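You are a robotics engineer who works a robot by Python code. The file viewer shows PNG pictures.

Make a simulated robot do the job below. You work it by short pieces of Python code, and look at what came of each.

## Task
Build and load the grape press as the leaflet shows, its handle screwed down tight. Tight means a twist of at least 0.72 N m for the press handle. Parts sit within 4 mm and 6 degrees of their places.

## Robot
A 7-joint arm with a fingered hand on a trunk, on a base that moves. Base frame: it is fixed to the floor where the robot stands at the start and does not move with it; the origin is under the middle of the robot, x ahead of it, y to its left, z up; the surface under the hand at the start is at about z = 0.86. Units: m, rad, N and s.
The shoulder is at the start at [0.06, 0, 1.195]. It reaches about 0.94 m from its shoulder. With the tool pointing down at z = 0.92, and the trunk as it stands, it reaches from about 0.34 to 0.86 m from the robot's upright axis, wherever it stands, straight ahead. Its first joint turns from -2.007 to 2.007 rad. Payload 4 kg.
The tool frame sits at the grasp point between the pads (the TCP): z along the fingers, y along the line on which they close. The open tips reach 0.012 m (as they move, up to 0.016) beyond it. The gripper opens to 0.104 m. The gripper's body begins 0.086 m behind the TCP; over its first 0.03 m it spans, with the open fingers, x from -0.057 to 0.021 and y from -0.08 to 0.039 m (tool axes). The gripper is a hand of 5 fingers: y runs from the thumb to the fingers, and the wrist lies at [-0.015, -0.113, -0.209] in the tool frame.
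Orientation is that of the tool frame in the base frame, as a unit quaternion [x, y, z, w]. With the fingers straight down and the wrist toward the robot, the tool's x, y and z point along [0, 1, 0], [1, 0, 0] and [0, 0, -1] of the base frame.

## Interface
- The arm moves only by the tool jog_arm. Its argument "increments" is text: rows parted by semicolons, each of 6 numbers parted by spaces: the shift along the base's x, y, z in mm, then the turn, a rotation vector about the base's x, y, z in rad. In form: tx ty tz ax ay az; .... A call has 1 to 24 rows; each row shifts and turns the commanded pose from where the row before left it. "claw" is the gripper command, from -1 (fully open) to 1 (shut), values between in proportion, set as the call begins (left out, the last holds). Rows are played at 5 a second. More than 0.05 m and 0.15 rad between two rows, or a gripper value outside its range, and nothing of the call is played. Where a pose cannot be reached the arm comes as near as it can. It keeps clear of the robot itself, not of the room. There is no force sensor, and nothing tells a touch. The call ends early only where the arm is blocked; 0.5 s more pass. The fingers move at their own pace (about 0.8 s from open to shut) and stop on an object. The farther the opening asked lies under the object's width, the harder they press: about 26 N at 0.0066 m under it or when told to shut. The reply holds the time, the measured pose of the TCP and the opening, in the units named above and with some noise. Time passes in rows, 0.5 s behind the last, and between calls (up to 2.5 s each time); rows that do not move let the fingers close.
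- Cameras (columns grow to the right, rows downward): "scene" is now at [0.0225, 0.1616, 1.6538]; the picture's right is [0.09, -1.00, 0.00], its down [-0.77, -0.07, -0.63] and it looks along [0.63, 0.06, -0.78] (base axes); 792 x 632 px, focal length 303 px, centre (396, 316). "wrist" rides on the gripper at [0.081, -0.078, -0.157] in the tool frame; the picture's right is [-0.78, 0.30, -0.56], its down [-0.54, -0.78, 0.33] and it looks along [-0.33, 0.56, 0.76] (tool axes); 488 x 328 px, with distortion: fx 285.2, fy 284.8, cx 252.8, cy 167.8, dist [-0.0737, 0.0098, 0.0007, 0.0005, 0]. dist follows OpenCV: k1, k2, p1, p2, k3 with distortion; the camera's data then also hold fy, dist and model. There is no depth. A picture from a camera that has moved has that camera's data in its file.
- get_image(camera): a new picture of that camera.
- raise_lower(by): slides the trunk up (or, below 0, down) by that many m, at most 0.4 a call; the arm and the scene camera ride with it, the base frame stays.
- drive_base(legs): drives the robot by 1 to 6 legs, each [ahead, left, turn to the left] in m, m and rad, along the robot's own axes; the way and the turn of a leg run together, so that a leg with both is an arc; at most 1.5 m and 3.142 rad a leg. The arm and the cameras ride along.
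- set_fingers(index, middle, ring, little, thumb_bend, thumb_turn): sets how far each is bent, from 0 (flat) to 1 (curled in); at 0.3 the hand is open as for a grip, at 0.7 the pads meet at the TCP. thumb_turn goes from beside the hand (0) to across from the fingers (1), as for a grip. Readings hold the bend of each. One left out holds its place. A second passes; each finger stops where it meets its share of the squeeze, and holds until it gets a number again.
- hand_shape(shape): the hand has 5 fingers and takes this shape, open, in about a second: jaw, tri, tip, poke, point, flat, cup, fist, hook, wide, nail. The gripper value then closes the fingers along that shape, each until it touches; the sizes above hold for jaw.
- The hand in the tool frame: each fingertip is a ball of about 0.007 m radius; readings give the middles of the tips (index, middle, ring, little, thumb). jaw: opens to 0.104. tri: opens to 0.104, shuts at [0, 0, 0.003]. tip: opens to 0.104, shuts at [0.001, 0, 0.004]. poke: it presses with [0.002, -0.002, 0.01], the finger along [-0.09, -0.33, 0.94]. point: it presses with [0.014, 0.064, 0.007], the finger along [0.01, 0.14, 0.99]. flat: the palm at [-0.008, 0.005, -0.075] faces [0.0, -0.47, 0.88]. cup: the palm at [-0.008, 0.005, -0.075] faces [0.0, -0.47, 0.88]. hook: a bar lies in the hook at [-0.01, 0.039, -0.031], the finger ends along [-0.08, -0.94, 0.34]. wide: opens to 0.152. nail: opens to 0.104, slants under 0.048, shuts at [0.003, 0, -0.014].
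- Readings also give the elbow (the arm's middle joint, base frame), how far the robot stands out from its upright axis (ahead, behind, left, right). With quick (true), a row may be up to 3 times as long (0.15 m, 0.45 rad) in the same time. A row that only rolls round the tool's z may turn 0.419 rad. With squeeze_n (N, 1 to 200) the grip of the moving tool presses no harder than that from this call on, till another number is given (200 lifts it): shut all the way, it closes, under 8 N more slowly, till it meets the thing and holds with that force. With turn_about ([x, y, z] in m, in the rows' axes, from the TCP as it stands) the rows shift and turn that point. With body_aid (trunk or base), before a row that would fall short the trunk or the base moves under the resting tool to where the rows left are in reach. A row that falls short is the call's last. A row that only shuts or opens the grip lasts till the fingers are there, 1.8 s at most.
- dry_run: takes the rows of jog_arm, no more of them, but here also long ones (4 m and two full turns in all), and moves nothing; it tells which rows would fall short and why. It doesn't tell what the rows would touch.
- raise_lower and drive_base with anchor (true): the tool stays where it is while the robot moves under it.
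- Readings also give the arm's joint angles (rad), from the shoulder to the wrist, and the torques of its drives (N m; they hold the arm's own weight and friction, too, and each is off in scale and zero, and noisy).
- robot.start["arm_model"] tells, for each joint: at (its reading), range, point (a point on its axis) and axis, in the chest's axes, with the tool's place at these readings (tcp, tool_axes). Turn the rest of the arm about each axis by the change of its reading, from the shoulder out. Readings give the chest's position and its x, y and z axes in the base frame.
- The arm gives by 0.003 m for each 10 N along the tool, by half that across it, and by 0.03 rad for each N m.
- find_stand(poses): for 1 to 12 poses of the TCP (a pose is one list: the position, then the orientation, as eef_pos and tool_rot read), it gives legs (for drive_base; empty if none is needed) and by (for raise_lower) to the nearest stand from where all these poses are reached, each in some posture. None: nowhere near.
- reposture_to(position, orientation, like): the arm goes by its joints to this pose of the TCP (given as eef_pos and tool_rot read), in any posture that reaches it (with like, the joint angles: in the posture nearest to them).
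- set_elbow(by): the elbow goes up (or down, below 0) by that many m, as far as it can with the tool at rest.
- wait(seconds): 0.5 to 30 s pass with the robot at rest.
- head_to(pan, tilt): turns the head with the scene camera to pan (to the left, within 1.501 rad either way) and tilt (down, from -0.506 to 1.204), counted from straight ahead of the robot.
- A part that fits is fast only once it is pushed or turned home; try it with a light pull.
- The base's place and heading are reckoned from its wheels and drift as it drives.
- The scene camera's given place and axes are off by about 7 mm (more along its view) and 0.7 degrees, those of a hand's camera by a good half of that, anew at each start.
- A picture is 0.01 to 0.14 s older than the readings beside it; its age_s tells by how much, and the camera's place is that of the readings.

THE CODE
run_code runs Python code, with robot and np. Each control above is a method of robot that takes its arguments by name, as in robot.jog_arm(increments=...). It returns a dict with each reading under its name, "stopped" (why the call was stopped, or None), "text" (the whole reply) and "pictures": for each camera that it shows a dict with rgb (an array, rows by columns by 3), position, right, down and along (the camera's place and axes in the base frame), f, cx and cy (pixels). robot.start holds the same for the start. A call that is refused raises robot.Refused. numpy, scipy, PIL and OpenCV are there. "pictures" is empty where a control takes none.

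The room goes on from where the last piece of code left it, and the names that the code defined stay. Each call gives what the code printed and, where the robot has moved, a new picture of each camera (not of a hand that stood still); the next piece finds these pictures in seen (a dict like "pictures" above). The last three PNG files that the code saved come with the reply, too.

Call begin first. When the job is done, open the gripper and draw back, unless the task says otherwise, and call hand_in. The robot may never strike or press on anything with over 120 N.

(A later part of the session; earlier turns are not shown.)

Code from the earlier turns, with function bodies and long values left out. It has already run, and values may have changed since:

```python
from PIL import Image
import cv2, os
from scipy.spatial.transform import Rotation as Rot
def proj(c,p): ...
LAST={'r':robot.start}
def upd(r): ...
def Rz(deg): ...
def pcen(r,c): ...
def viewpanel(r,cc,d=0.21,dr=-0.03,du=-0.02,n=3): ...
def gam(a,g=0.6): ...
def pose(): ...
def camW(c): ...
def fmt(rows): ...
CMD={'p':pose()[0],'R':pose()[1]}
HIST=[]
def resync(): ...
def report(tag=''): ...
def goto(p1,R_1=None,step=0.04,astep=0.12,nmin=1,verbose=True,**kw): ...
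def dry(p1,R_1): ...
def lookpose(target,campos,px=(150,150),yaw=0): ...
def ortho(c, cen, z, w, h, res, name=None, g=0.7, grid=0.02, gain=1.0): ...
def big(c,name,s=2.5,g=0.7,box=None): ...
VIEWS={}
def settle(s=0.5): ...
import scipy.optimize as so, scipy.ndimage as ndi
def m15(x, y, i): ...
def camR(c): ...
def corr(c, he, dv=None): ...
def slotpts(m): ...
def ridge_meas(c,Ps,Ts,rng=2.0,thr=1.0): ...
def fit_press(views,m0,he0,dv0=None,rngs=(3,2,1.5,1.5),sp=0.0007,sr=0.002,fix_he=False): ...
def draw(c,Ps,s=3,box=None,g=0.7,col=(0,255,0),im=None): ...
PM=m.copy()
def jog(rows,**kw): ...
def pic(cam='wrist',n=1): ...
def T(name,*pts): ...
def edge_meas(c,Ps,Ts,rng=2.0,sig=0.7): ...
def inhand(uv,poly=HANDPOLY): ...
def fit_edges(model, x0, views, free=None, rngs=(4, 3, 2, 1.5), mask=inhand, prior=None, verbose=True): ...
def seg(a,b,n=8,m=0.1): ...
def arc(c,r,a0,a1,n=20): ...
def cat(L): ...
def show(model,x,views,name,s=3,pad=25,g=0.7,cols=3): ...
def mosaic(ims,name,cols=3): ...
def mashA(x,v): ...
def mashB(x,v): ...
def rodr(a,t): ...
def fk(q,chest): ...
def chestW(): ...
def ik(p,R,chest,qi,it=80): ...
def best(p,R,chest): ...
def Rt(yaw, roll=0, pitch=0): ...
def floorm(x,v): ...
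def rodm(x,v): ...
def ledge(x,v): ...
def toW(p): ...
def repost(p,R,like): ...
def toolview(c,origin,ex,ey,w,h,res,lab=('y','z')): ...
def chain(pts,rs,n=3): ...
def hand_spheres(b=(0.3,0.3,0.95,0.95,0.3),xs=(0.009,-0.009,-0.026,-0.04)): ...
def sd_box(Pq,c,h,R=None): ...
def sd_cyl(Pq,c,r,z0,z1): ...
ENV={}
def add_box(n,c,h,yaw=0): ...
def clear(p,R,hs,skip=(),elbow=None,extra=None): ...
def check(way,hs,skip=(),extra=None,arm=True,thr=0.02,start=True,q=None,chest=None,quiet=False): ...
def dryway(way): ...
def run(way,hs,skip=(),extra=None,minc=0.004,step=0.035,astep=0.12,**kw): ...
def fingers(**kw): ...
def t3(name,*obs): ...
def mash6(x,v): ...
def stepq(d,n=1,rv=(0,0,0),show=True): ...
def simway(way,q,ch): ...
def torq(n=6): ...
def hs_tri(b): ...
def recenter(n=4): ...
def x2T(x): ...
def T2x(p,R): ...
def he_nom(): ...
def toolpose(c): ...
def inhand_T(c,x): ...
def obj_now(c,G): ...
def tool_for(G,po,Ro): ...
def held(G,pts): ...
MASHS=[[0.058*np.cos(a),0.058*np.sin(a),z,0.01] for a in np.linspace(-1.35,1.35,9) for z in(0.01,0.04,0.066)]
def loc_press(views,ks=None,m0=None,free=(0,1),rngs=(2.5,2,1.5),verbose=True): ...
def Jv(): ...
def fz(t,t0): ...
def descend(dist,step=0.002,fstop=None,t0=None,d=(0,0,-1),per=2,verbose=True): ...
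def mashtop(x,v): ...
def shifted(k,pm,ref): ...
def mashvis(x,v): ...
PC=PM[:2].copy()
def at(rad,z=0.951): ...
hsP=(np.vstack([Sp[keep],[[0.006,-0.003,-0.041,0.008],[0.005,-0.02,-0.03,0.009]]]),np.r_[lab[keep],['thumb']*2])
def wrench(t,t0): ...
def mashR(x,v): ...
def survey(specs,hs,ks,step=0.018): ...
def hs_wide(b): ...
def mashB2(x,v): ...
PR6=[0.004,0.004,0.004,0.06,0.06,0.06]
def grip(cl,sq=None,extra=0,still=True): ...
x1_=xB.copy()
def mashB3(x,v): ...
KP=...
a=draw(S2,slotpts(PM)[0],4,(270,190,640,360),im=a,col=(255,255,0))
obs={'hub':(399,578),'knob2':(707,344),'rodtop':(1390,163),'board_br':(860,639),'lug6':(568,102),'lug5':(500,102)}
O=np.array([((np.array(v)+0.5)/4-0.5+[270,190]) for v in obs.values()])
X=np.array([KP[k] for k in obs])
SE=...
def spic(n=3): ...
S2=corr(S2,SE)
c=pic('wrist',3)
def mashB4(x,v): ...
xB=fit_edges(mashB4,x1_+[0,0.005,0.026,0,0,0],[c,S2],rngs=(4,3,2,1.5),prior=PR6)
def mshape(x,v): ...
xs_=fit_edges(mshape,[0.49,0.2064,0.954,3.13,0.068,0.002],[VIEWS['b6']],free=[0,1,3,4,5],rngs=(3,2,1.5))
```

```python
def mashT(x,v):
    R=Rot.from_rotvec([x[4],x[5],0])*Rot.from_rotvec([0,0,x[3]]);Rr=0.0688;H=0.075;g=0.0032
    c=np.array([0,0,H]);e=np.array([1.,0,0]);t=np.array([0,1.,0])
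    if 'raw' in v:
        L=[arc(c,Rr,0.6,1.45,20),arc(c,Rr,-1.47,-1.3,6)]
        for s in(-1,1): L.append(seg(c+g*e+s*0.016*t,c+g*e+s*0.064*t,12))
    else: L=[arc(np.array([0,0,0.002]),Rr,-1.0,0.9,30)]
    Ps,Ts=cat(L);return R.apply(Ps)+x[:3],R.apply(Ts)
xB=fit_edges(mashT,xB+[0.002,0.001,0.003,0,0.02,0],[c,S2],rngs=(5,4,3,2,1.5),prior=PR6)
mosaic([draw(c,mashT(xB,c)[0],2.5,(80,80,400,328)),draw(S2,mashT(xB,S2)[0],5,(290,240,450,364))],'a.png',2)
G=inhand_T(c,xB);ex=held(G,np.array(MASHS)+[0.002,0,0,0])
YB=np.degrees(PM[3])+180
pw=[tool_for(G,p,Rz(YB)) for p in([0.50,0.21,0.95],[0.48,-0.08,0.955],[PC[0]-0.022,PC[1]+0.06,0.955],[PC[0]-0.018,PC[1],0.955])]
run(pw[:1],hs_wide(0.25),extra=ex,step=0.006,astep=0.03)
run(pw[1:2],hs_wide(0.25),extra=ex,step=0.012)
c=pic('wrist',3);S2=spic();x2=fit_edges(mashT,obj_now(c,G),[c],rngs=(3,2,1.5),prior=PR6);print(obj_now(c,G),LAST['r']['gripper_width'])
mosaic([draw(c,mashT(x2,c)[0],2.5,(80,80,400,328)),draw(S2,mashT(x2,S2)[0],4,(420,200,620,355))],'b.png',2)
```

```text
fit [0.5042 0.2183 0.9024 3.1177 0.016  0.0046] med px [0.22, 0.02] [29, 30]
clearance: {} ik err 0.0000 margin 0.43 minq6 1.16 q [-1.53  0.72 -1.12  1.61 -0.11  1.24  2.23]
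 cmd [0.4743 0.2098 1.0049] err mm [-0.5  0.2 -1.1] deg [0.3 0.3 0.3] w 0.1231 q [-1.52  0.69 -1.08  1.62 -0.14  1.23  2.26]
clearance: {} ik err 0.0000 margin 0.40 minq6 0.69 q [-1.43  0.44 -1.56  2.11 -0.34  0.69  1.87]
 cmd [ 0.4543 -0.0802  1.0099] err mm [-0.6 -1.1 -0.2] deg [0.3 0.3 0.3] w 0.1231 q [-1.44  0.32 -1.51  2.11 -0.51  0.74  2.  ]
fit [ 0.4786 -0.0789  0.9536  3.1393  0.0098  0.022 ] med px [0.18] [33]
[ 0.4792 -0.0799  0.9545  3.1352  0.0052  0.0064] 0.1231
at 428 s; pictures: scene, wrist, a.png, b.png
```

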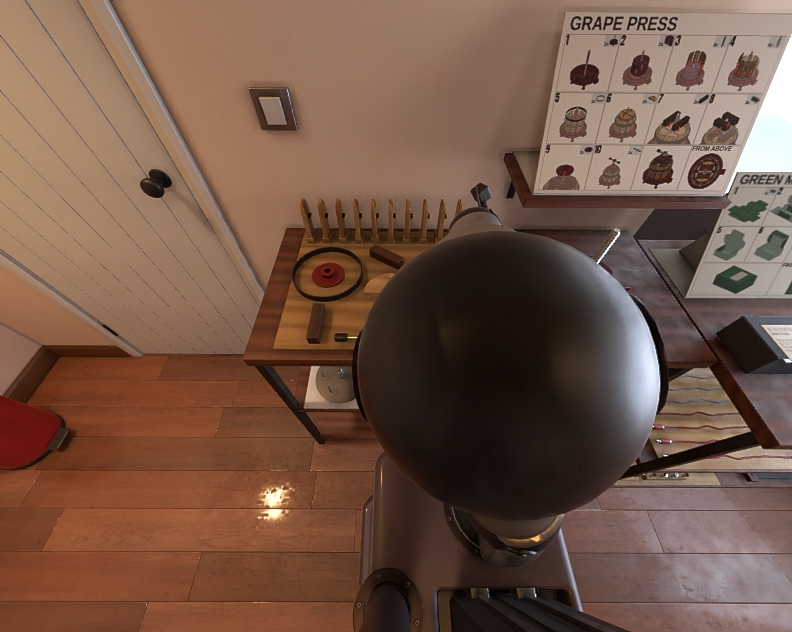

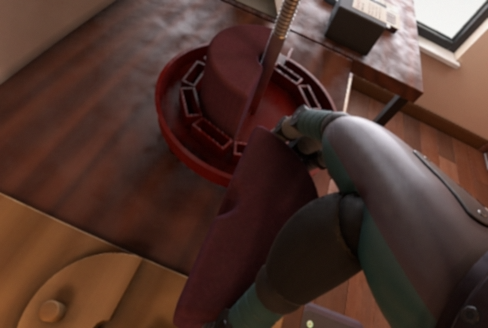

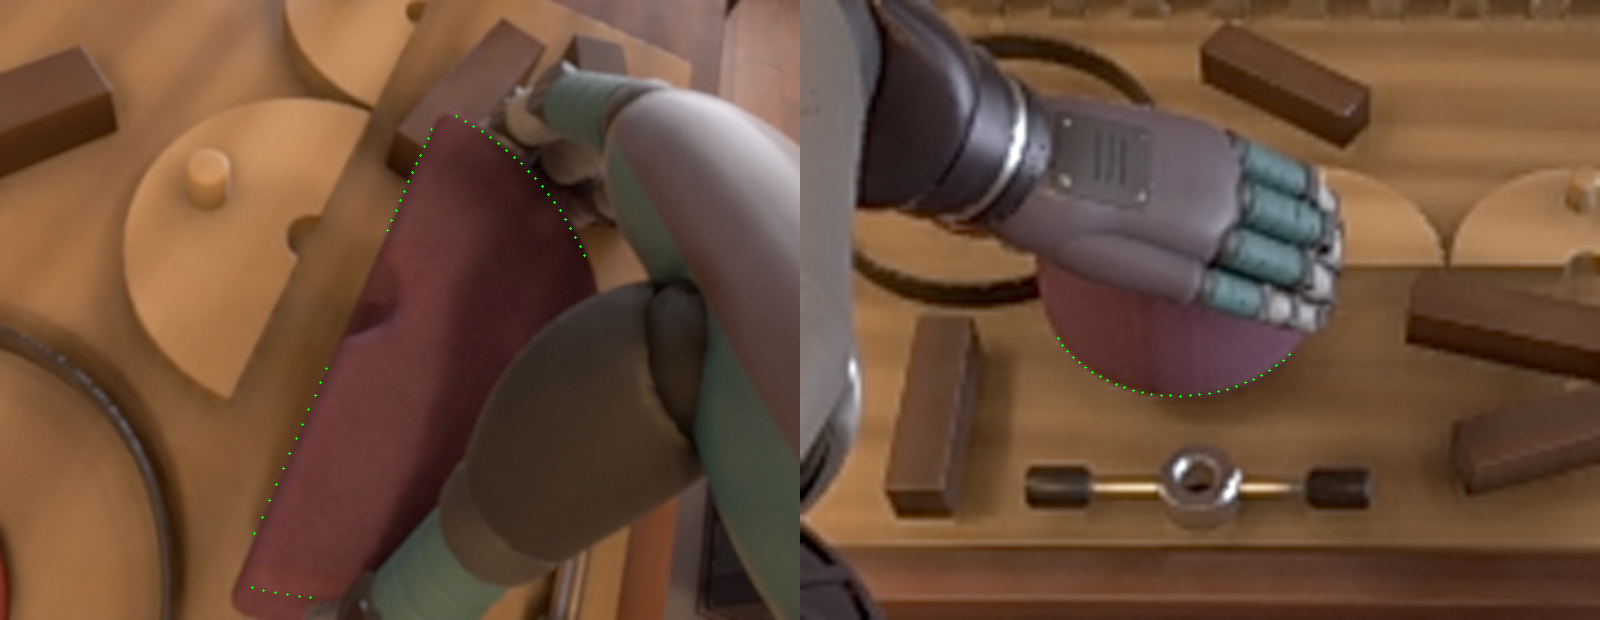

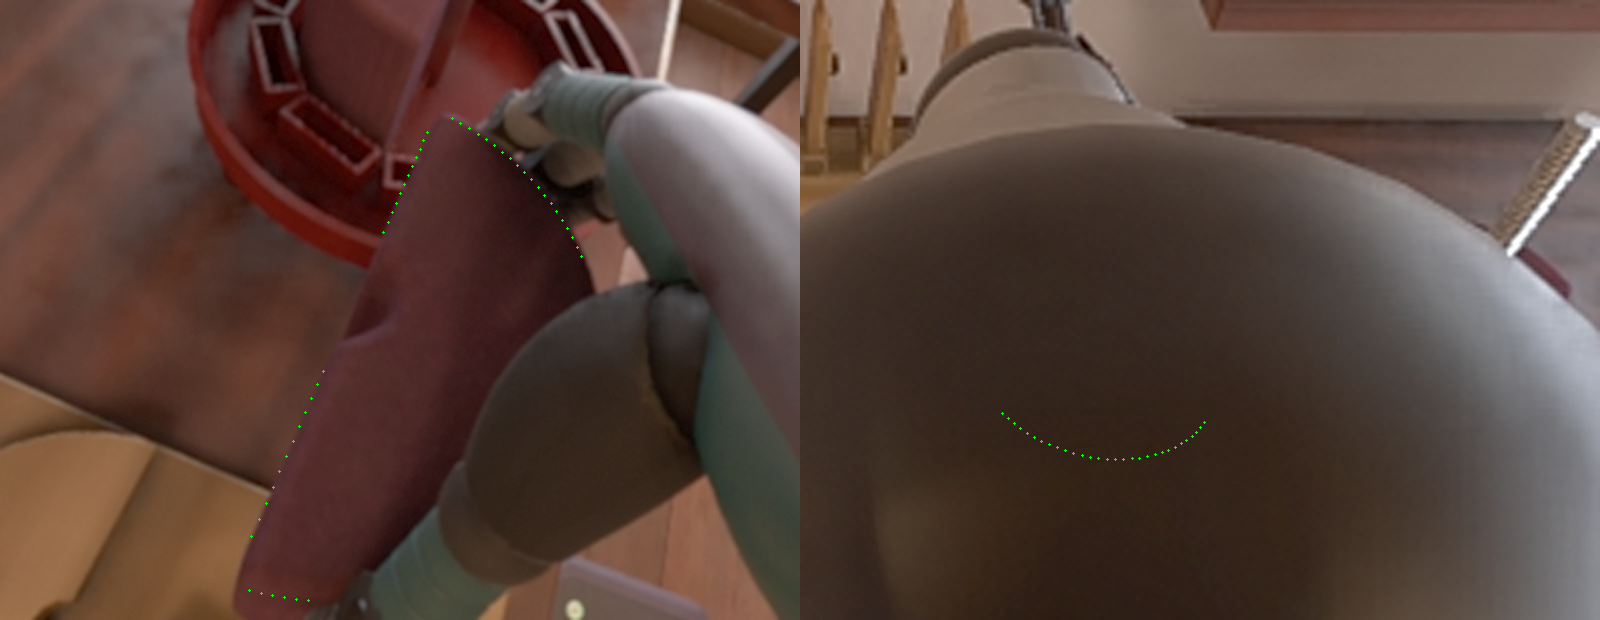

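```python
G=inhand_T(c,(x2+obj_now(c,G))/2)
pw=[tool_for(G,p,Rz(YB)) for p in([PC[0]-0.022,PC[1]+0.12,0.955],[PC[0]-0.020,PC[1],0.955])]
run(pw,hs_wide(0.25),extra=ex,step=0.006,astep=0.03)
def look_mash(ks):
    global G
    c=pic('wrist',3);xp=obj_now(c,G);x2=fit_edges(mashT,xp,[c],rngs=(2.5,2,1.5),prior=[0.002,0.002,0.002,0.02,0.02,0.02]);pm=loc_press([c],ks=ks)
    print('pred',xp,'rel',np.round((x2[:2]-pm[:2])*1000,1),np.degrees(x2[3]-np.pi-PM[3]))
    a=draw(c,mashT(x2,c)[0],3,(60,60,380,328));Image.fromarray(draw(c,slotpts(pm)[0],3,(60,60,380,328),im=a,col=(255,255,0))).save('a.png')
    return c,x2,pm
c,x2,pm=look_mash([0,1,2,9])
```

```text
clearance: {'rod': (18, 'held', 1), 'pan': (18, 'held', 1)} ik err 0.0000 margin 0.51 minq6 0.38 q [-0.55  0.32 -1.2   2.02 -0.29  0.38  1.39]
 cmd [ 0.4468 -0.2769  1.0102] err mm [-0.9 -0.3  0.5] deg [0.  0.4 0.4] w 0.1231 q [-0.49  0.27 -1.12  2.02 -0.4   0.39  1.47]
fit [ 0.4724 -0.2762  0.9534  3.1361  0.0124  0.0118] med px [0.12] [30]
press [ 0.492  -0.2749  0.9367 -0.0112] shift mm [-0.6  1.5  0. ] n 17 med 0.21
pred [ 0.4721 -0.2762  0.9547  3.1363  0.0003  0.0064] rel [-19.6  -1.2] 0.32606973013431295
at 436 s; pictures: scene, wrist, a.png
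```

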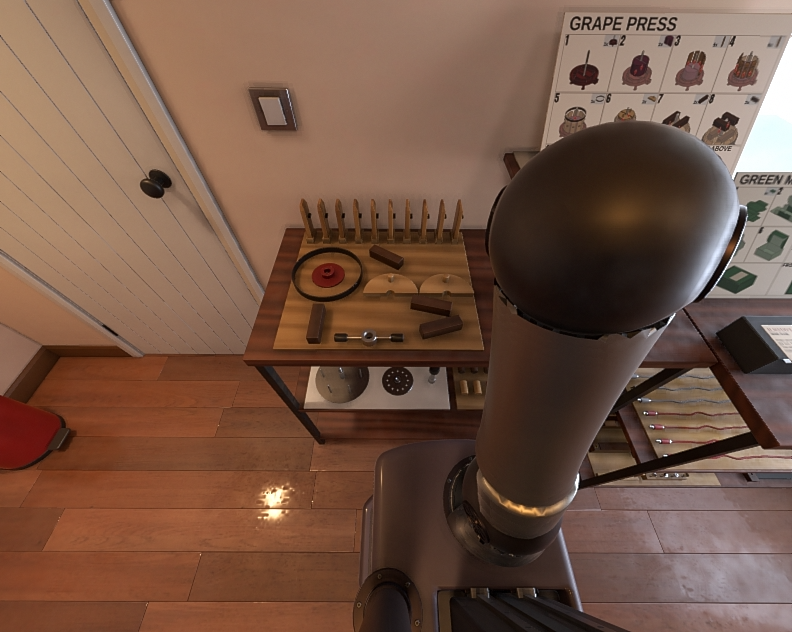

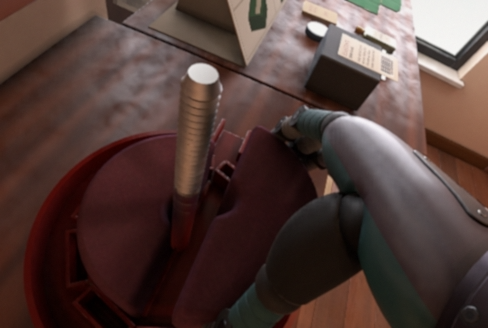

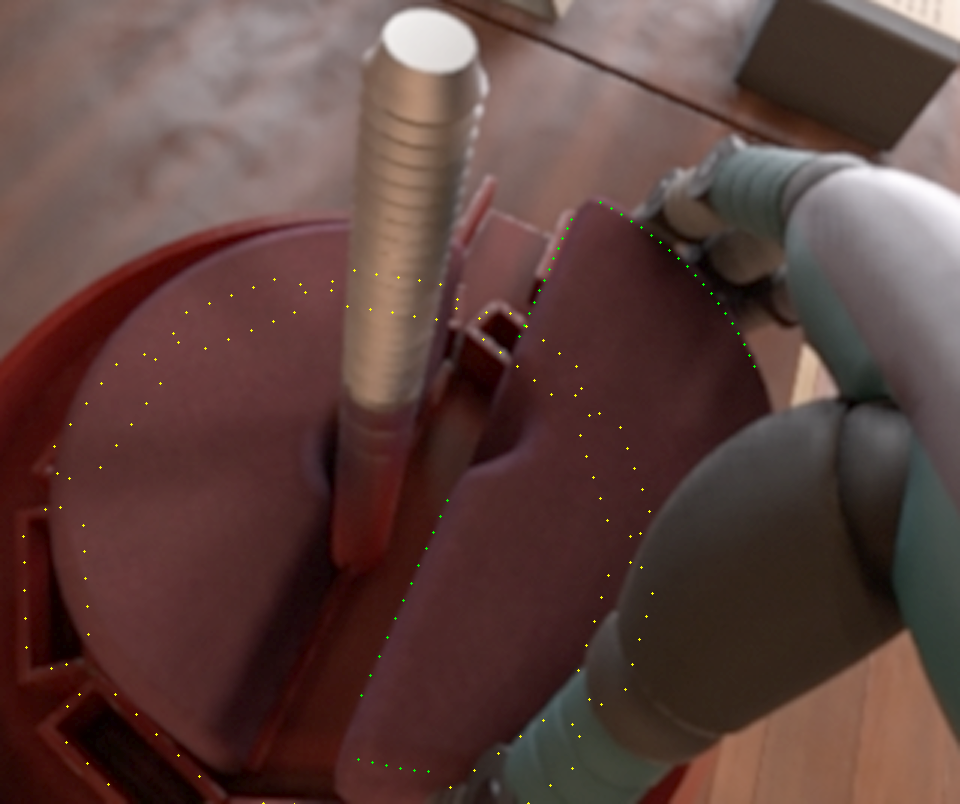

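```python
goto(CMD['p']+[0.019,0.0005,-0.004],step=0.003)
c,x2,pm=look_mash([0,1,2,9])
goto(CMD['p']+[0,0,-0.004],step=0.002,verbose=False)
descend(0.032,0.002,fstop=5.5)
c,x2,pm=look_mash([0,1,2,9])
```

```text
cmd [ 0.4658 -0.2764  1.0062] err mm [ 0.3 -0.1 -0.7] deg [0.  0.4 0.4] w 0.1231 q [-0.43  0.33 -1.05  1.98 -0.35  0.39  1.46]
fit [ 0.4911 -0.2754  0.9499  3.1405 -0.0021  0.0118] med px [0.22] [27]
press [ 0.4917 -0.276   0.9367 -0.0112] shift mm [-0.8  0.4  0. ] n 24 med 0.18
pred [ 0.4905 -0.2761  0.9502  3.1354  0.0006  0.0058] rel [-0.6  0.6] 0.5781918794270852
descent (mm,F,dz): [(2.0, -0.0, np.float64(1.5)), (4.0, -0.6, np.float64(1.2)), (6.0, 0.2, np.float64(1.2)), (8.0, -0.0, np.float64(-0.6)), (10.0, 0.2, np.float64(-1.1)), (12.0, 0.2, np.float64(-0.8)), (14.0, -0.5, np.float64(-2.2)), (16.0, 0.1, np.float64(-0.6)), (18.0, 0.2, np.float64(-0.9)), (20.0, 0.1, np.float64(-0.8)), (22.0, -0.3, np.float64(0.4)), (24.0, -0.6, np.float64(0.8)), (26.0, -0.4, np.float64(-0.1)), (28.0, 3.6, np.float64(1.4)), (30.0, 6.9, np.float64(2.8))]
fit [ 0.4936 -0.2749  0.9205  3.1379 -0.012   0.0072] med px [0.18] [29]
press [ 0.4935 -0.2754  0.9367 -0.0112] shift mm [1. 1. 0.] n 19 med 0.33
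pred [ 0.4929 -0.2752  0.9203  3.138  -0.0065  0.0043] rel [0.1 0.6] 0.42729937481851676
at 450 s; pictures: scene, wrist, a.png
```

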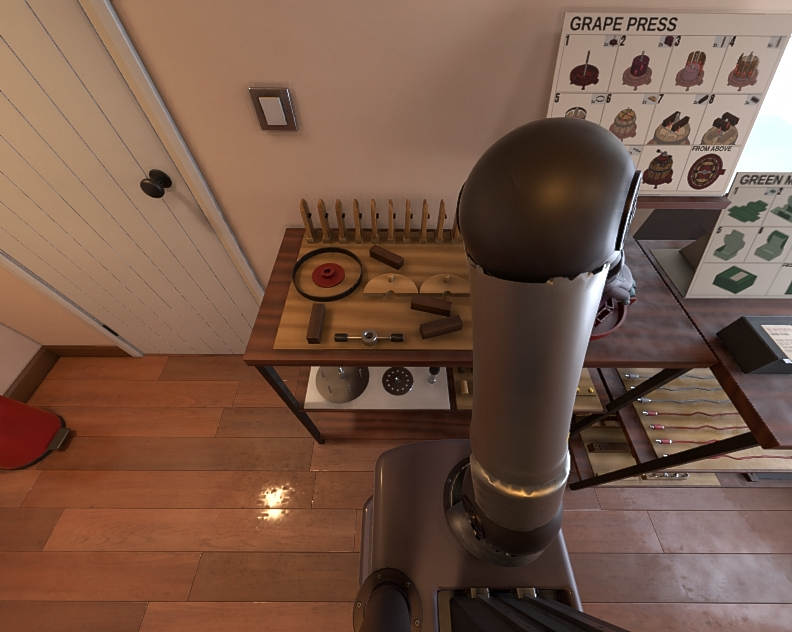

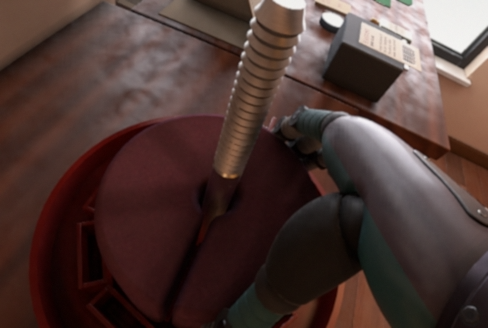

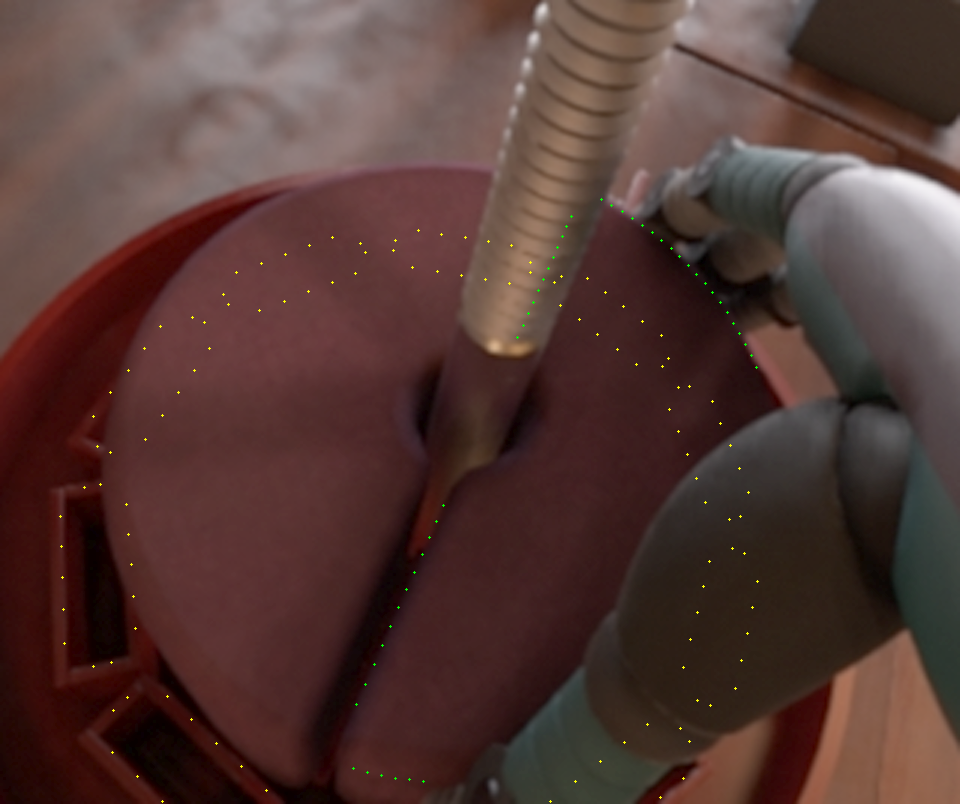

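```python
goto(CMD['p']+[0,0,0.001],step=0.002,verbose=False)
grip(-1,None,1.0)
ENV['mash']=lambda Q:sd_cyl(Q,PC,0.07,0.915,0.995);del ENV['mashA']
p0=CMD['p'].copy();R=CMD['R']
goto(p0+[-0.004,0,0.03],step=0.003)
run([(p0+[-0.02,0,0.07],R),(p0+[-0.03,0.05,0.16],R)],hs_wide(0.16),step=0.008,minc=0.0)
r=upd(robot.hand_shape(shape='poke'));grip(1)
cs2,PM2=survey([([0.50,-0.16,1.34],-40),([0.50,-0.20,1.345],-15),([0.40,-0.24,1.33],10)],hsP,[2,3,4,5,6,7])
def mashV(x,v):
    R=Rot.from_rotvec([0,0,x[3]]);Rr=0.0688;H=0.075;g=0.0032
    c=np.array([0,0,H]);e=np.array([1.,0,0]);t=np.array([0,1.,0])
    Ps,Ts=cat([arc(c,Rr,-1.4,1.4,50)]+[seg(c+g*e+s*0.02*t,c+g*e+s*0.062*t,8) for s in(-1,1)]);return R.apply(Ps)+x[:3],R.apply(Ts)
xA=fit_edges(mashV,np.r_[PM2[:2]+[-0.001,0.002],0.9185,-0.01],cs2,free=[0,1,3],rngs=(2,1.5,1.5));print('A offset',(xA[:2]-PM2[:2])*1000,np.degrees(xA[3]-PM2[3]))
xB=fit_edges(mashV,np.r_[PM2[:2],0.9185,np.pi-0.01],cs2,free=[0,1,3],rngs=(2,1.5,1.5));print('B offset',(xB[:2]-PM2[:2])*1000,np.degrees(xB[3]-PM2[3]-np.pi))
show(lambda x,v:cat([mashV(xA,v),mashV(xB,v)]),None,cs2,'a.png',4,pad=25,cols=2)
```

```text
grip w 0.152 [0.14, 0.16, 0.13, 0.0, 0.0, 1.0] [[5.9, 83.4, -14.4], [-10.7, 83.5, -13.5], [-27.6, 83.6, -16.7], [-46.7, 78.2, -38.1], [0.8, -83.9, -16.1]]
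 cmd [ 0.4618 -0.2764  1.0032] err mm [ 0.7 -0.1 -0.4] deg [0.  0.  0.3] w 0.152 q [-0.44  0.33 -1.07  1.99 -0.34  0.38  1.46]
clearance: {'mash': (20, 'thumb', 0)} ik err 0.0000 margin 0.40 minq6 0.38 q [-1.36  0.34 -2.    1.88 -0.11  0.76  1.19]
 cmd [ 0.4358 -0.2264  1.1332] err mm [-0.4 -0.6 -0.2] deg [0.  0.  0.3] w 0.152 q [-0.74 -0.2  -0.97  1.88 -0.87  1.01  1.76]
grip w 0.0001 [0.71, 0.93, 0.95, 0.96, 1.0, 1.0] [[1.6, 1.0, 3.2], [-8.6, -3.8, -47.7], [-25.1, -7.6, -55.2], [-37.5, -7.9, -61.1], [5.9, -2.8, -40.7]]
clearance: {} ik err 0.0000 margin 0.14 minq6 0.99 q [-0.22  0.32 -1.01  1.28  0.08  1.31  0.02]
 cmd [ 0.4447 -0.2623  1.1845] err mm [ 1.2 -1.7 -1.1] deg [0.1 0.3 0.1] w 0.0001 q [-0.25  0.34 -1.07  1.28  0.12  1.31 -0.01]
clearance: {} ik err 0.0000 margin 0.50 minq6 1.31 q [ 0.15  0.52 -0.83  0.99  0.37  1.5  -0.54]
 cmd [ 0.4727 -0.3033  1.1828] err mm [ 0.7 -2.5 -1.3] deg [0.  0.5 0.1] w 0.0001 q [ 0.16  0.52 -0.84  0.98  0.38  1.51 -0.54]
clearance: {} ik err 0.0000 margin 0.50 minq6 1.39 q [ 0.38  0.4  -0.64  1.16  0.57  1.39 -1.13]
 cmd [ 0.4505 -0.3302  1.1656] err mm [-0.6 -0.8 -1.4] deg [0.2 0.2 0.2] w 0.0001 q [ 0.36  0.42 -0.67  1.15  0.58  1.4  -1.14]
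press [ 0.4937 -0.2763  0.9367 -0.0141] shift mm [1.2 0.1 0. ] n 59 med 0.2
press [ 0.4939 -0.2766  0.9367 -0.014 ] shift mm [ 1.4 -0.2  0. ] n 60 med 0.2
press [ 0.4926 -0.2754  0.9367 -0.0099] shift mm [0. 1. 0.] n 74 med 0.23
fit [ 0.4931 -0.2733  0.9185  0.0167] med px [0.39, 0.23, 0.35] [54, 56, 65]
A offset [-0.3382  2.8493] 1.68649379859489
fit [ 0.4931 -0.2779  0.9185  3.1435] med px [0.32, 0.41, 0.65] [54, 51, 53]
B offset [-0.3443 -1.7862] 0.8343363886913581
at 473 s; pictures: scene, wrist, a.png
```

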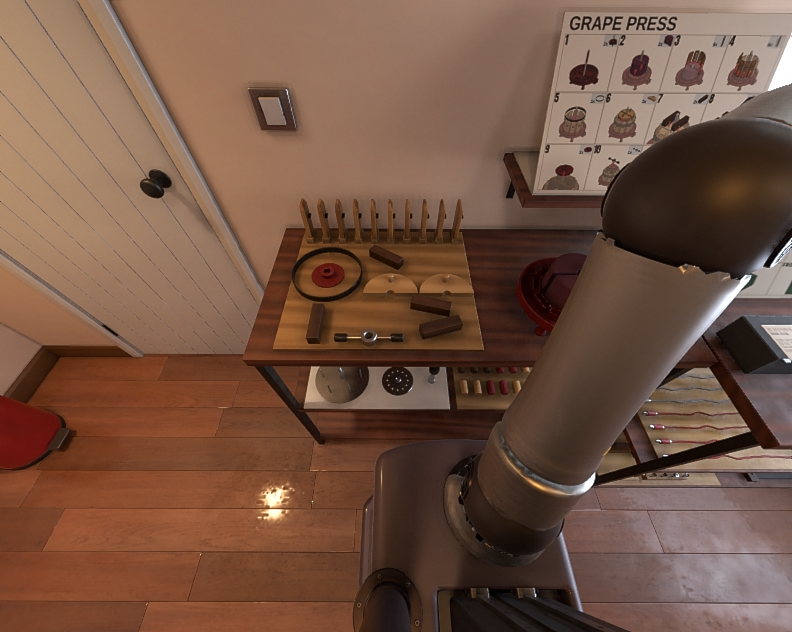

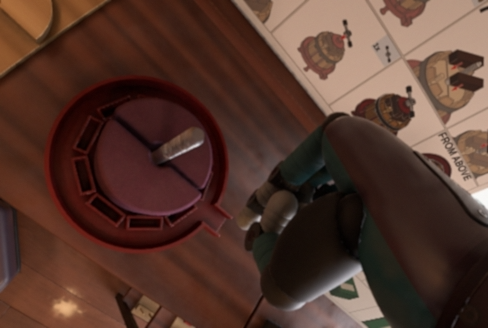

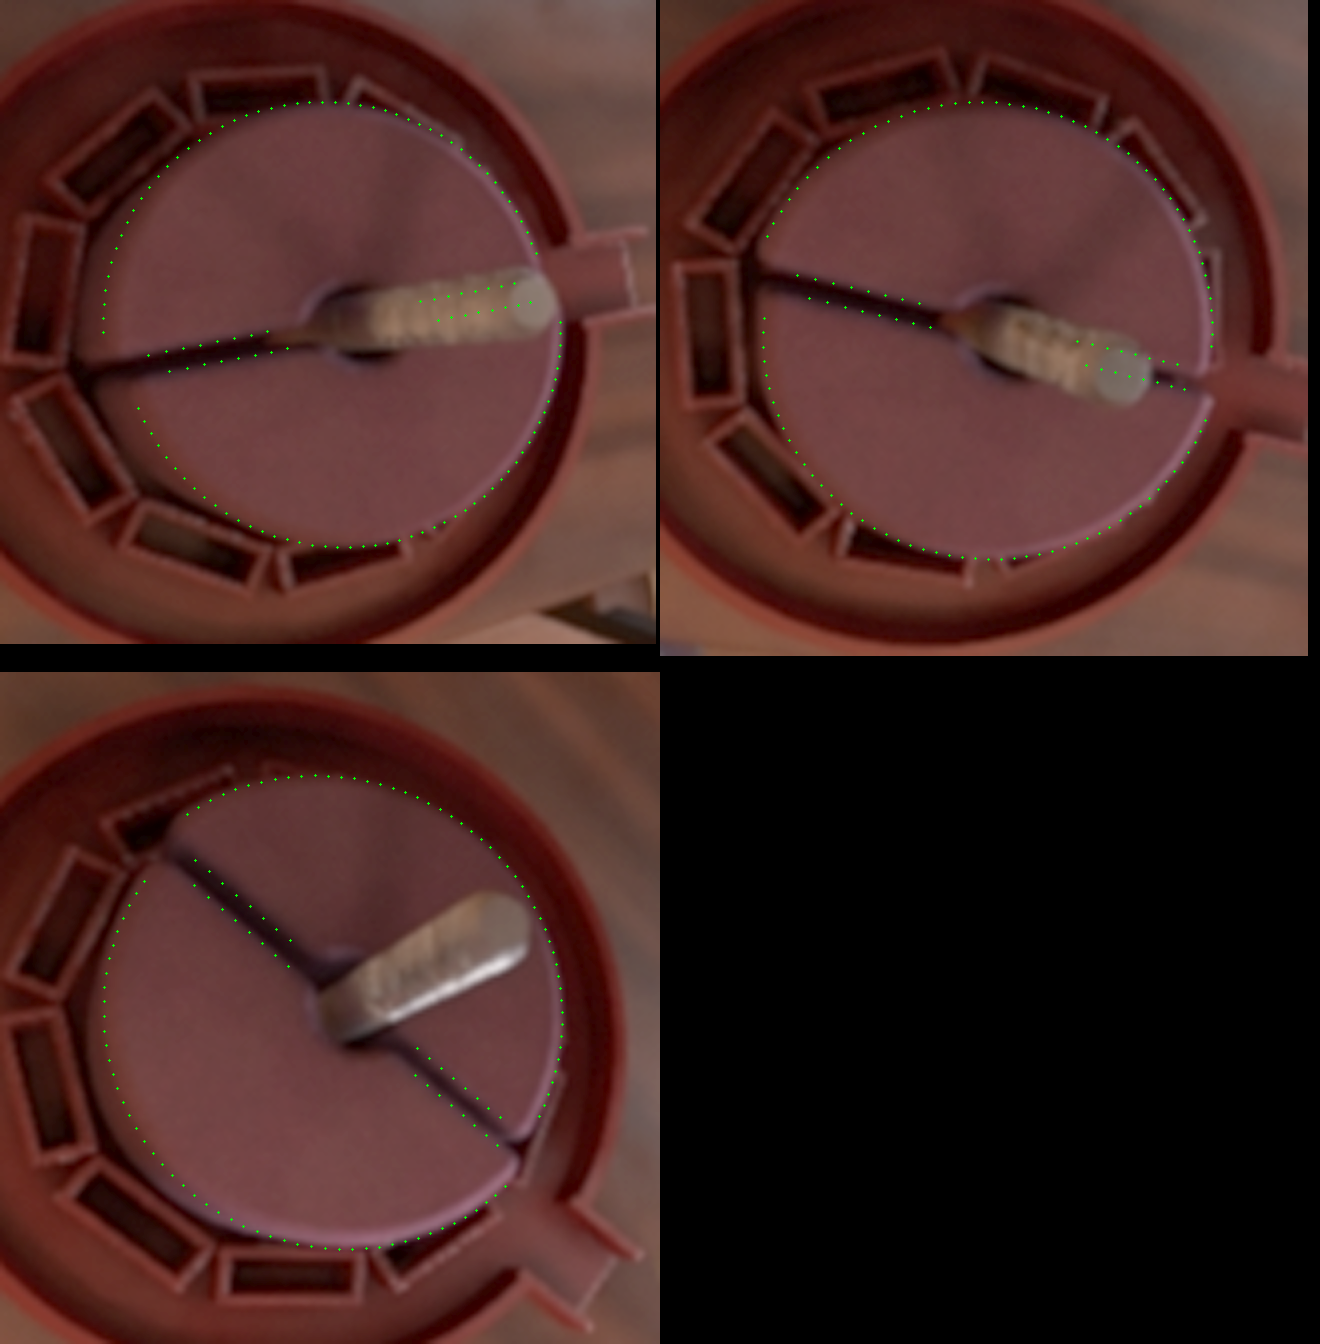

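```python
PM[:2]=(PM[:2]+PM2[:2])/2;PC=PM[:2].copy();print(PC);recenter(3)
tipP=np.array([0.0016,0.001,0.003]);RN=Rt(-15,-25,-10);az=np.radians(78);er=np.array([np.cos(az),np.sin(az),0]);cc=np.r_[PC+[-0.0003,0.0028],0]
def at(d,z=0.982): return np.r_[(cc+er*0.0758)[:2]+[0,d],z]-RN.apply(tipP)
print({k:v for k,v in clear(at(-0.003),RN,(hsP[0][hsP[1]!='index'],hsP[1][hsP[1]!='index'])).items() if v[0]<0.015})
run([([0.46,-0.2,1.17],Rt(-5,-10,0)),(at(0.03,1.07),RN)],hsP,step=0.015,astep=0.07)
run([(at(0.012,1.01),RN),(at(0.006),RN)],hsP,step=0.004,minc=0.002)
goto(at(0.004),step=0.001);goto(at(0.003),step=0.001);h=np.mean(HIST[-3:],0)[:3];print(h)
cb=pic('wrist',3);t0=torq(2)
for d in(0.001,-0.0005,-0.002,-0.0032):
    goto(at(d)-h*[1,1,0],step=0.001,verbose=False);print(d,np.round(wrench(torq(2),t0),1),LAST['r']['fingertips'][0])
goto(at(0.003),step=0.002);settle();c=pic('wrist',3)
mosaic([big(k,None,3,0.6,(120,60,400,300)) for k in(cb,c)],'a.png',2)
```

```text
[ 0.493  -0.2762]
recentred by [ 0.4161 -1.6698 -1.26  ] [0.0706 0.3295 0.1469]
{}
clearance: {} ik err 0.0000 margin 0.25 minq6 0.42 q [-0.13  0.03 -0.35  1.97 -0.87  0.42  0.53]
 cmd [ 0.5069 -0.1692  1.0732] err mm [0.9 2.5 0.8] deg [-0.5  0.1 -0. ] w 0.0001 q [-0.12  0.03 -0.33  1.98 -0.89  0.43  0.55]
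clearance: {'mash': (9, 'index', 1)} ik err 0.0000 margin 0.35 minq6 0.17 q [-0.21  0.23 -0.55  2.08 -1.55  0.17  1.27]
 cmd [ 0.5069 -0.1932  0.9852] err mm [-0.6  1.5 -0.3] deg [-0.5  0.  -0.1] w 0.0001 q [-0.24  0.22 -0.58  2.09 -1.56  0.18  1.29]
 cmd [ 0.5069 -0.1952  0.9852] err mm [ 1.8  1.9 -0.8] deg [-0.5  0.  -0.1] w 0.0001 q [-0.24  0.23 -0.58  2.08 -1.58  0.17  1.3 ]
 cmd [ 0.5069 -0.1962  0.9852] err mm [ 0.5  2.9 -1.1] deg [-0.5  0.  -0.1] w 0.0001 q [-0.24  0.23 -0.58  2.09 -1.59  0.16  1.31]
[ 0.0006  0.0021 -0.0007]
0.001 [ 0.4 -0.3 -0.1] [0.0016, 0.001, 0.0032]
-0.0005 [-0.8  2.7  0.8] [0.0017, 0.0002, 0.0038]
-0.002 [0.1 2.4 0.2] [0.0015, -0.0004, 0.003]
-0.0032 [ 1.6  0.6 -0.7] [0.0022, 0.0014, 0.0036]
 cmd [ 0.5069 -0.1962  0.9852] err mm [ 0.2  0.4 -1.3] deg [-0.5  0.  -0.1] w 0.0001 q [-0.24  0.23 -0.58  2.09 -1.6   0.16  1.32]
at 494 s; pictures: scene, wrist, a.png
```

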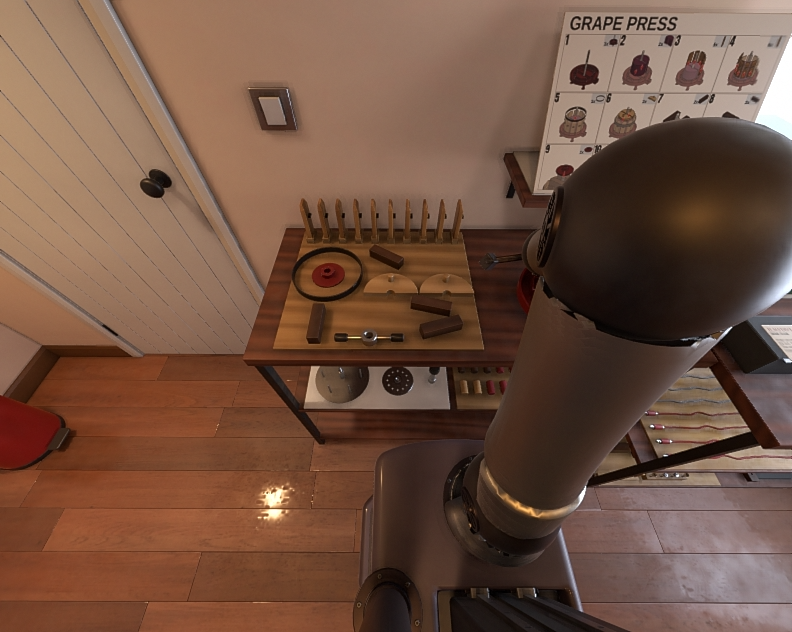

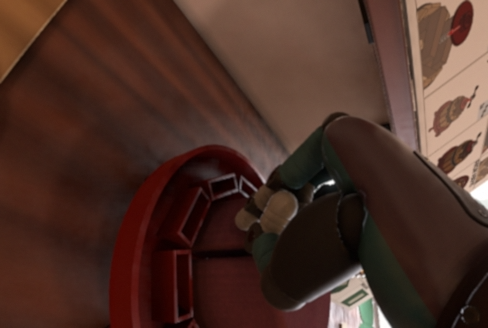

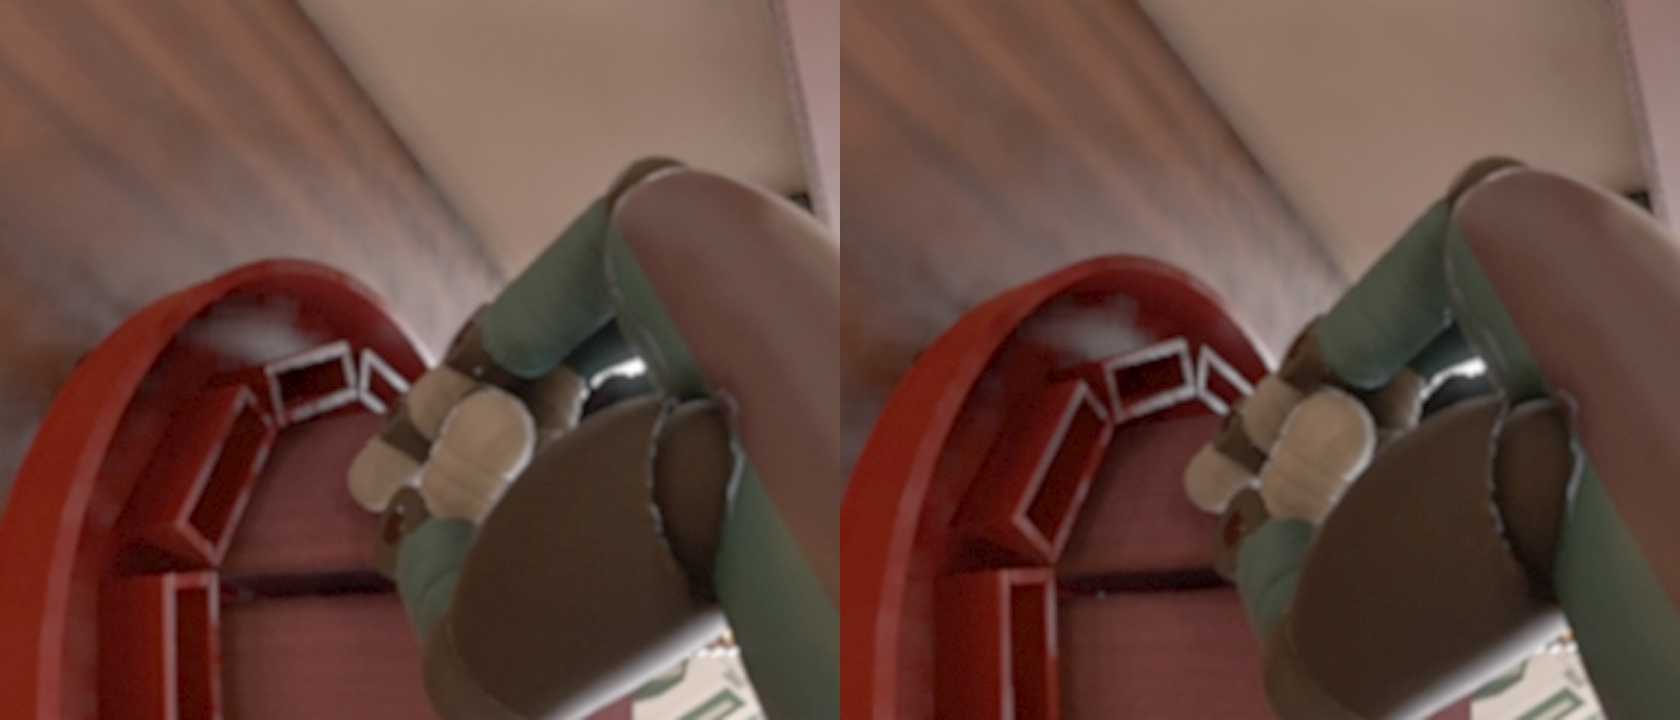

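```python
run([(at(0.012,1.01),RN),(at(0.03,1.07),RN)],hsP,step=0.006,minc=0.002)
run([([0.47,-0.2,1.17],Rt(-10,0,0))],hsP,step=0.015,astep=0.07)
cs2,PM2=survey([([0.50,-0.23,1.345],-15),([0.42,-0.27,1.33],10)],hsP,[2,3,4,5,6,7])
xA=fit_edges(mashV,np.r_[PM2[:2]+[0,0.001],0.9185,-0.01],cs2,free=[0,1,3],rngs=(2,1.5,1.5));print('A offset',(xA[:2]-PM2[:2])*1000,np.degrees(xA[3]-PM2[3]))
xB=fit_edges(mashV,np.r_[PM2[:2],0.9185,np.pi-0.01],cs2,free=[0,1,3],rngs=(2,1.5,1.5));print('B offset',(xB[:2]-PM2[:2])*1000,np.degrees(xB[3]-PM2[3]-np.pi))
def ortho_c(c,z,name=None,w=0.2,res=0.00025,cen=None,g=0.6):
    cen=PC if cen is None else cen
    return ortho(c,cen,z,w,w,res,name,g)
ims=[]
for k in cs2:
    a=ortho_c(k,0.9935,cen=PM2[:2]);cv2.circle(a,(400,400),int(0.0688/0.00025),(0,255,0),1);ims.append(a)
mosaic(ims,'a.png',2)
```

```text
clearance: {'mash': (6, 'index', 0)} ik err 0.0000 margin 0.35 minq6 0.15 q [-0.19  0.03 -0.41  1.97 -0.86  0.42  0.52]
 cmd [ 0.5069 -0.1692  1.0732] err mm [ 0.9  1.6 -1. ] deg [-0.5  0.  -0.1] w 0.0001 q [-0.18  0.03 -0.4   1.98 -0.89  0.42  0.55]
clearance: {} ik err 0.0000 margin 0.29 minq6 0.42 q [ 0.01  0.02 -0.59  1.6   0.32  0.95 -0.53]
 cmd [ 0.47 -0.2   1.17] err mm [ 1.   1.2 -0.5] deg [-0.1 -0.2 -0.1] w 0.0001 q [-0.    0.01 -0.6   1.61  0.31  0.94 -0.52]
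clearance: {} ik err 0.0000 margin 0.33 minq6 0.95 q [ 0.33  0.56 -0.67  0.89  0.38  1.57 -0.55]
 cmd [ 0.4737 -0.3213  1.1757] err mm [ 0.3  1.  -2.6] deg [-0.1 -0.1 -0.1] w 0.0001 q [ 0.32  0.55 -0.66  0.92  0.37  1.55 -0.55]
clearance: {} ik err 0.0000 margin 0.44 minq6 1.50 q [ 0.56  0.51 -0.44  0.98  0.53  1.51 -1.08]
 cmd [ 0.464  -0.3467  1.1571] err mm [ 2.2  0.5 -1.7] deg [-0.5 -0.2 -0. ] w 0.0001 q [ 0.51  0.52 -0.54  0.99  0.59  1.51 -1.11]
press [ 0.4937 -0.2768  0.9367 -0.0119] shift mm [ 0.7 -0.6  0. ] n 64 med 0.23
press [ 0.494  -0.2752  0.9367 -0.0095] shift mm [1.  1.1 0. ] n 76 med 0.22
fit [ 0.4934 -0.2771  0.9185 -0.0064] med px [0.27, 0.27] [58, 65]
A offset [-0.4856 -1.0448] 0.2478640193271875
fit [ 0.4931 -0.2769  0.9185  3.1289] med px [0.23, 0.4] [55, 52]
B offset [-0.7507 -0.8843] -0.1143981848810425
at 506 s; pictures: scene, wrist, a.png
```

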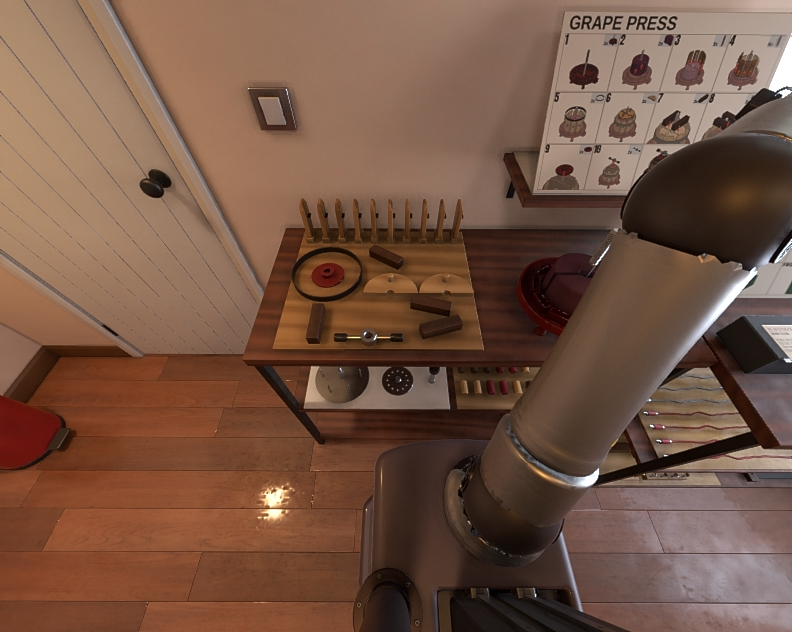

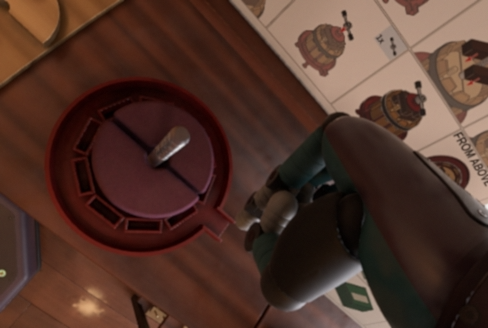

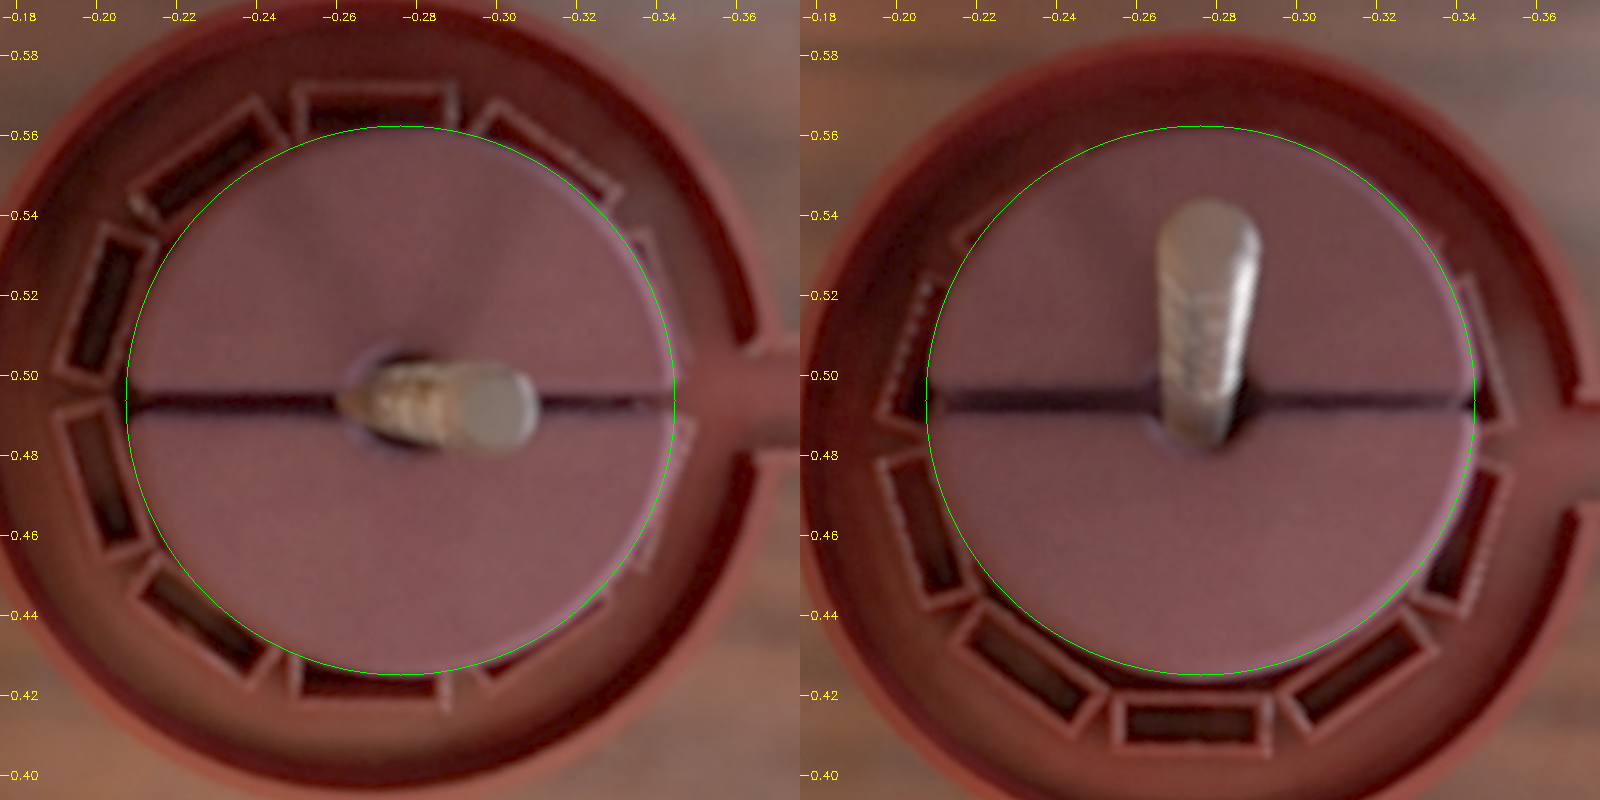

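```python
from scipy.spatial import ConvexHull
def poly_edges(V,faces,cam_local,spacing=0.004,m=0.12,zmin=-1):
    cen=V.mean(0);front=[]
    for f in faces:
        n=np.cross(V[f[1]]-V[f[0]],V[f[2]]-V[f[1]]);n/=np.linalg.norm(n)
        if n@(V[f[0]]-cen)<0: n=-n
        d=cam_local-V[f].mean(0);front.append(n@d/np.linalg.norm(d))
    E={}
    for fi,f in enumerate(faces):
        for a,b in zip(f,f[1:]+f[:1]): E.setdefault((min(a,b),max(a,b)),[]).append(fi)
    return [(e,[front[i] for i in fs]) for e,fs in E.items()]
SF=[[0,1,2,3],[0,1,5,4],[1,2,6,5],[3,0,4,7],[2,3,7,11,10,6],[4,5,9,8],[5,6,10,9],[7,4,8,11],[8,9,10,11]]
BF=[[0,1,2,3],[0,1,5,4],[1,2,6,5],[2,3,7,6],[3,0,4,7],[4,5,6,7]]
def stave_verts(sh):
    t,W,h1,H,tt,W2,hl,wl,tl,pl=sh;a=t/2;b=W/2
    V=np.array([[a,-b,0],[a,b,0],[-a,b,0],[-a,-b,0],[a,-b,h1],[a,b,h1],[-a,b,h1],[-a,-b,h1],[-a+tt,-W2/2,H],[-a+tt,W2/2,H],[-a,W2/2,H],[-a,-W2/2,H]])
    L=np.array([[u,v,z] for z in(hl-tl/2,hl+tl/2) for u,v in((a+pl,-wl/2),(a+pl,wl/2),(a,wl/2),(a,-wl/2))])
    return V,L
SH=np.array([0.010,0.038,0.105,0.121,0.005,0.030,0.075,0.012,0.004,0.006])
def stave_sel(sh,po,Ro,v,zmin=0.0,zmax=1,sil=False):
    V,L=stave_verts(sh);cl=Ro.inv().apply(v['position']-po);sel=[]
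    for (a,b),fr in poly_edges(V,SF,cl):
        if max(fr)<0.02: continue
        if min(fr)>0 and (sil or (min(a,b)>=4 and max(a,b)<=7)): continue
        n=max(2,int(np.linalg.norm(V[a]-V[b])/0.005))
        for s in np.linspace(0.2 if n<4 else 0.1,0.8 if n<4 else 0.9,n):
            z=(V[a]*(1-s)+V[b]*s)[2]
            if zmin<=z<=zmax: sel.append((a,b,s))
    if cl[0]>sh[0]/2+0.003 and zmin<sh[6]<zmax:
        for (a,b),fr in poly_edges(L,BF,cl):
            if max(fr)>0 and min(fr)<=0:
                for s in((0.3,0.5,0.7) if np.linalg.norm(L[a]-L[b])>0.008 else (0.5,)): sel.append((a+12,b+12,s))
    return np.array(sel)
def stave_pts(sh,po,Ro,sel):
    V=np.vstack(stave_verts(sh));a=V[sel[:,0].astype(int)];b=V[sel[:,1].astype(int)];s=sel[:,2:3]
    Tt=b-a;Tt/=np.linalg.norm(Tt,axis=1)[:,None];return Ro.apply(a*(1-s)+b*s)+po,Ro.apply(Tt)
vsR=[VIEWS['s1'],VIEWS['s2'],VIEWS['s4'],VIEWS['t'],VIEWS['t2']];idx=[5,6,7]
sels={}
def rackm(x,v):
    sh=x[4:14];L=[];k=[i for i,w in enumerate(vsR) if w is v][0];dvv=x[14+3*k:17+3*k]
    for i in idx:
        po=np.array([x[0]-x[3]*(x[2]*(6-i)),x[1]+x[2]*(6-i),0.879])+dvv;Ro=Rot.from_rotvec([0,0,-np.pi/2+x[3]])
        if (k,i) not in sels: sels[(k,i)]=stave_sel(sh,po,Ro,v,zmin=0.045 if k in(1,4) and i==7 else 0.016)
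        L.append(stave_pts(sh,po,Ro,sels[(k,i)]))
    return cat(L)
xr=fit_edges(rackm,np.r_[0.7555,0.1095,0.048,-0.01,SH,np.zeros(15)],vsR,rngs=(3,2.5,2,1.5,1.2),prior=[0.005]*3+[0.02]+[0.004]*10+[0.0007]*15)
show(rackm,xr,vsR,'a.png',3.2,pad=12,cols=3)
```

```text
fit [ 0.7575  0.1098  0.048  -0.0044  0.0126  0.0392  0.1058  0.1175  0.0053  0.0337  0.0753  0.0139  0.0064  0.0065 -0.0009  0.0005  0.0005  0.0006
  0.001  -0.0002 -0.0007 -0.      0.0003  0.0003 -0.001  -0.0001  0.0007 -0.0005 -0.0006] med px [0.34, 0.28, 0.34, 0.24, 0.19] [239, 213, 243, 239, 206]
at 506 s; pictures: a.png
```

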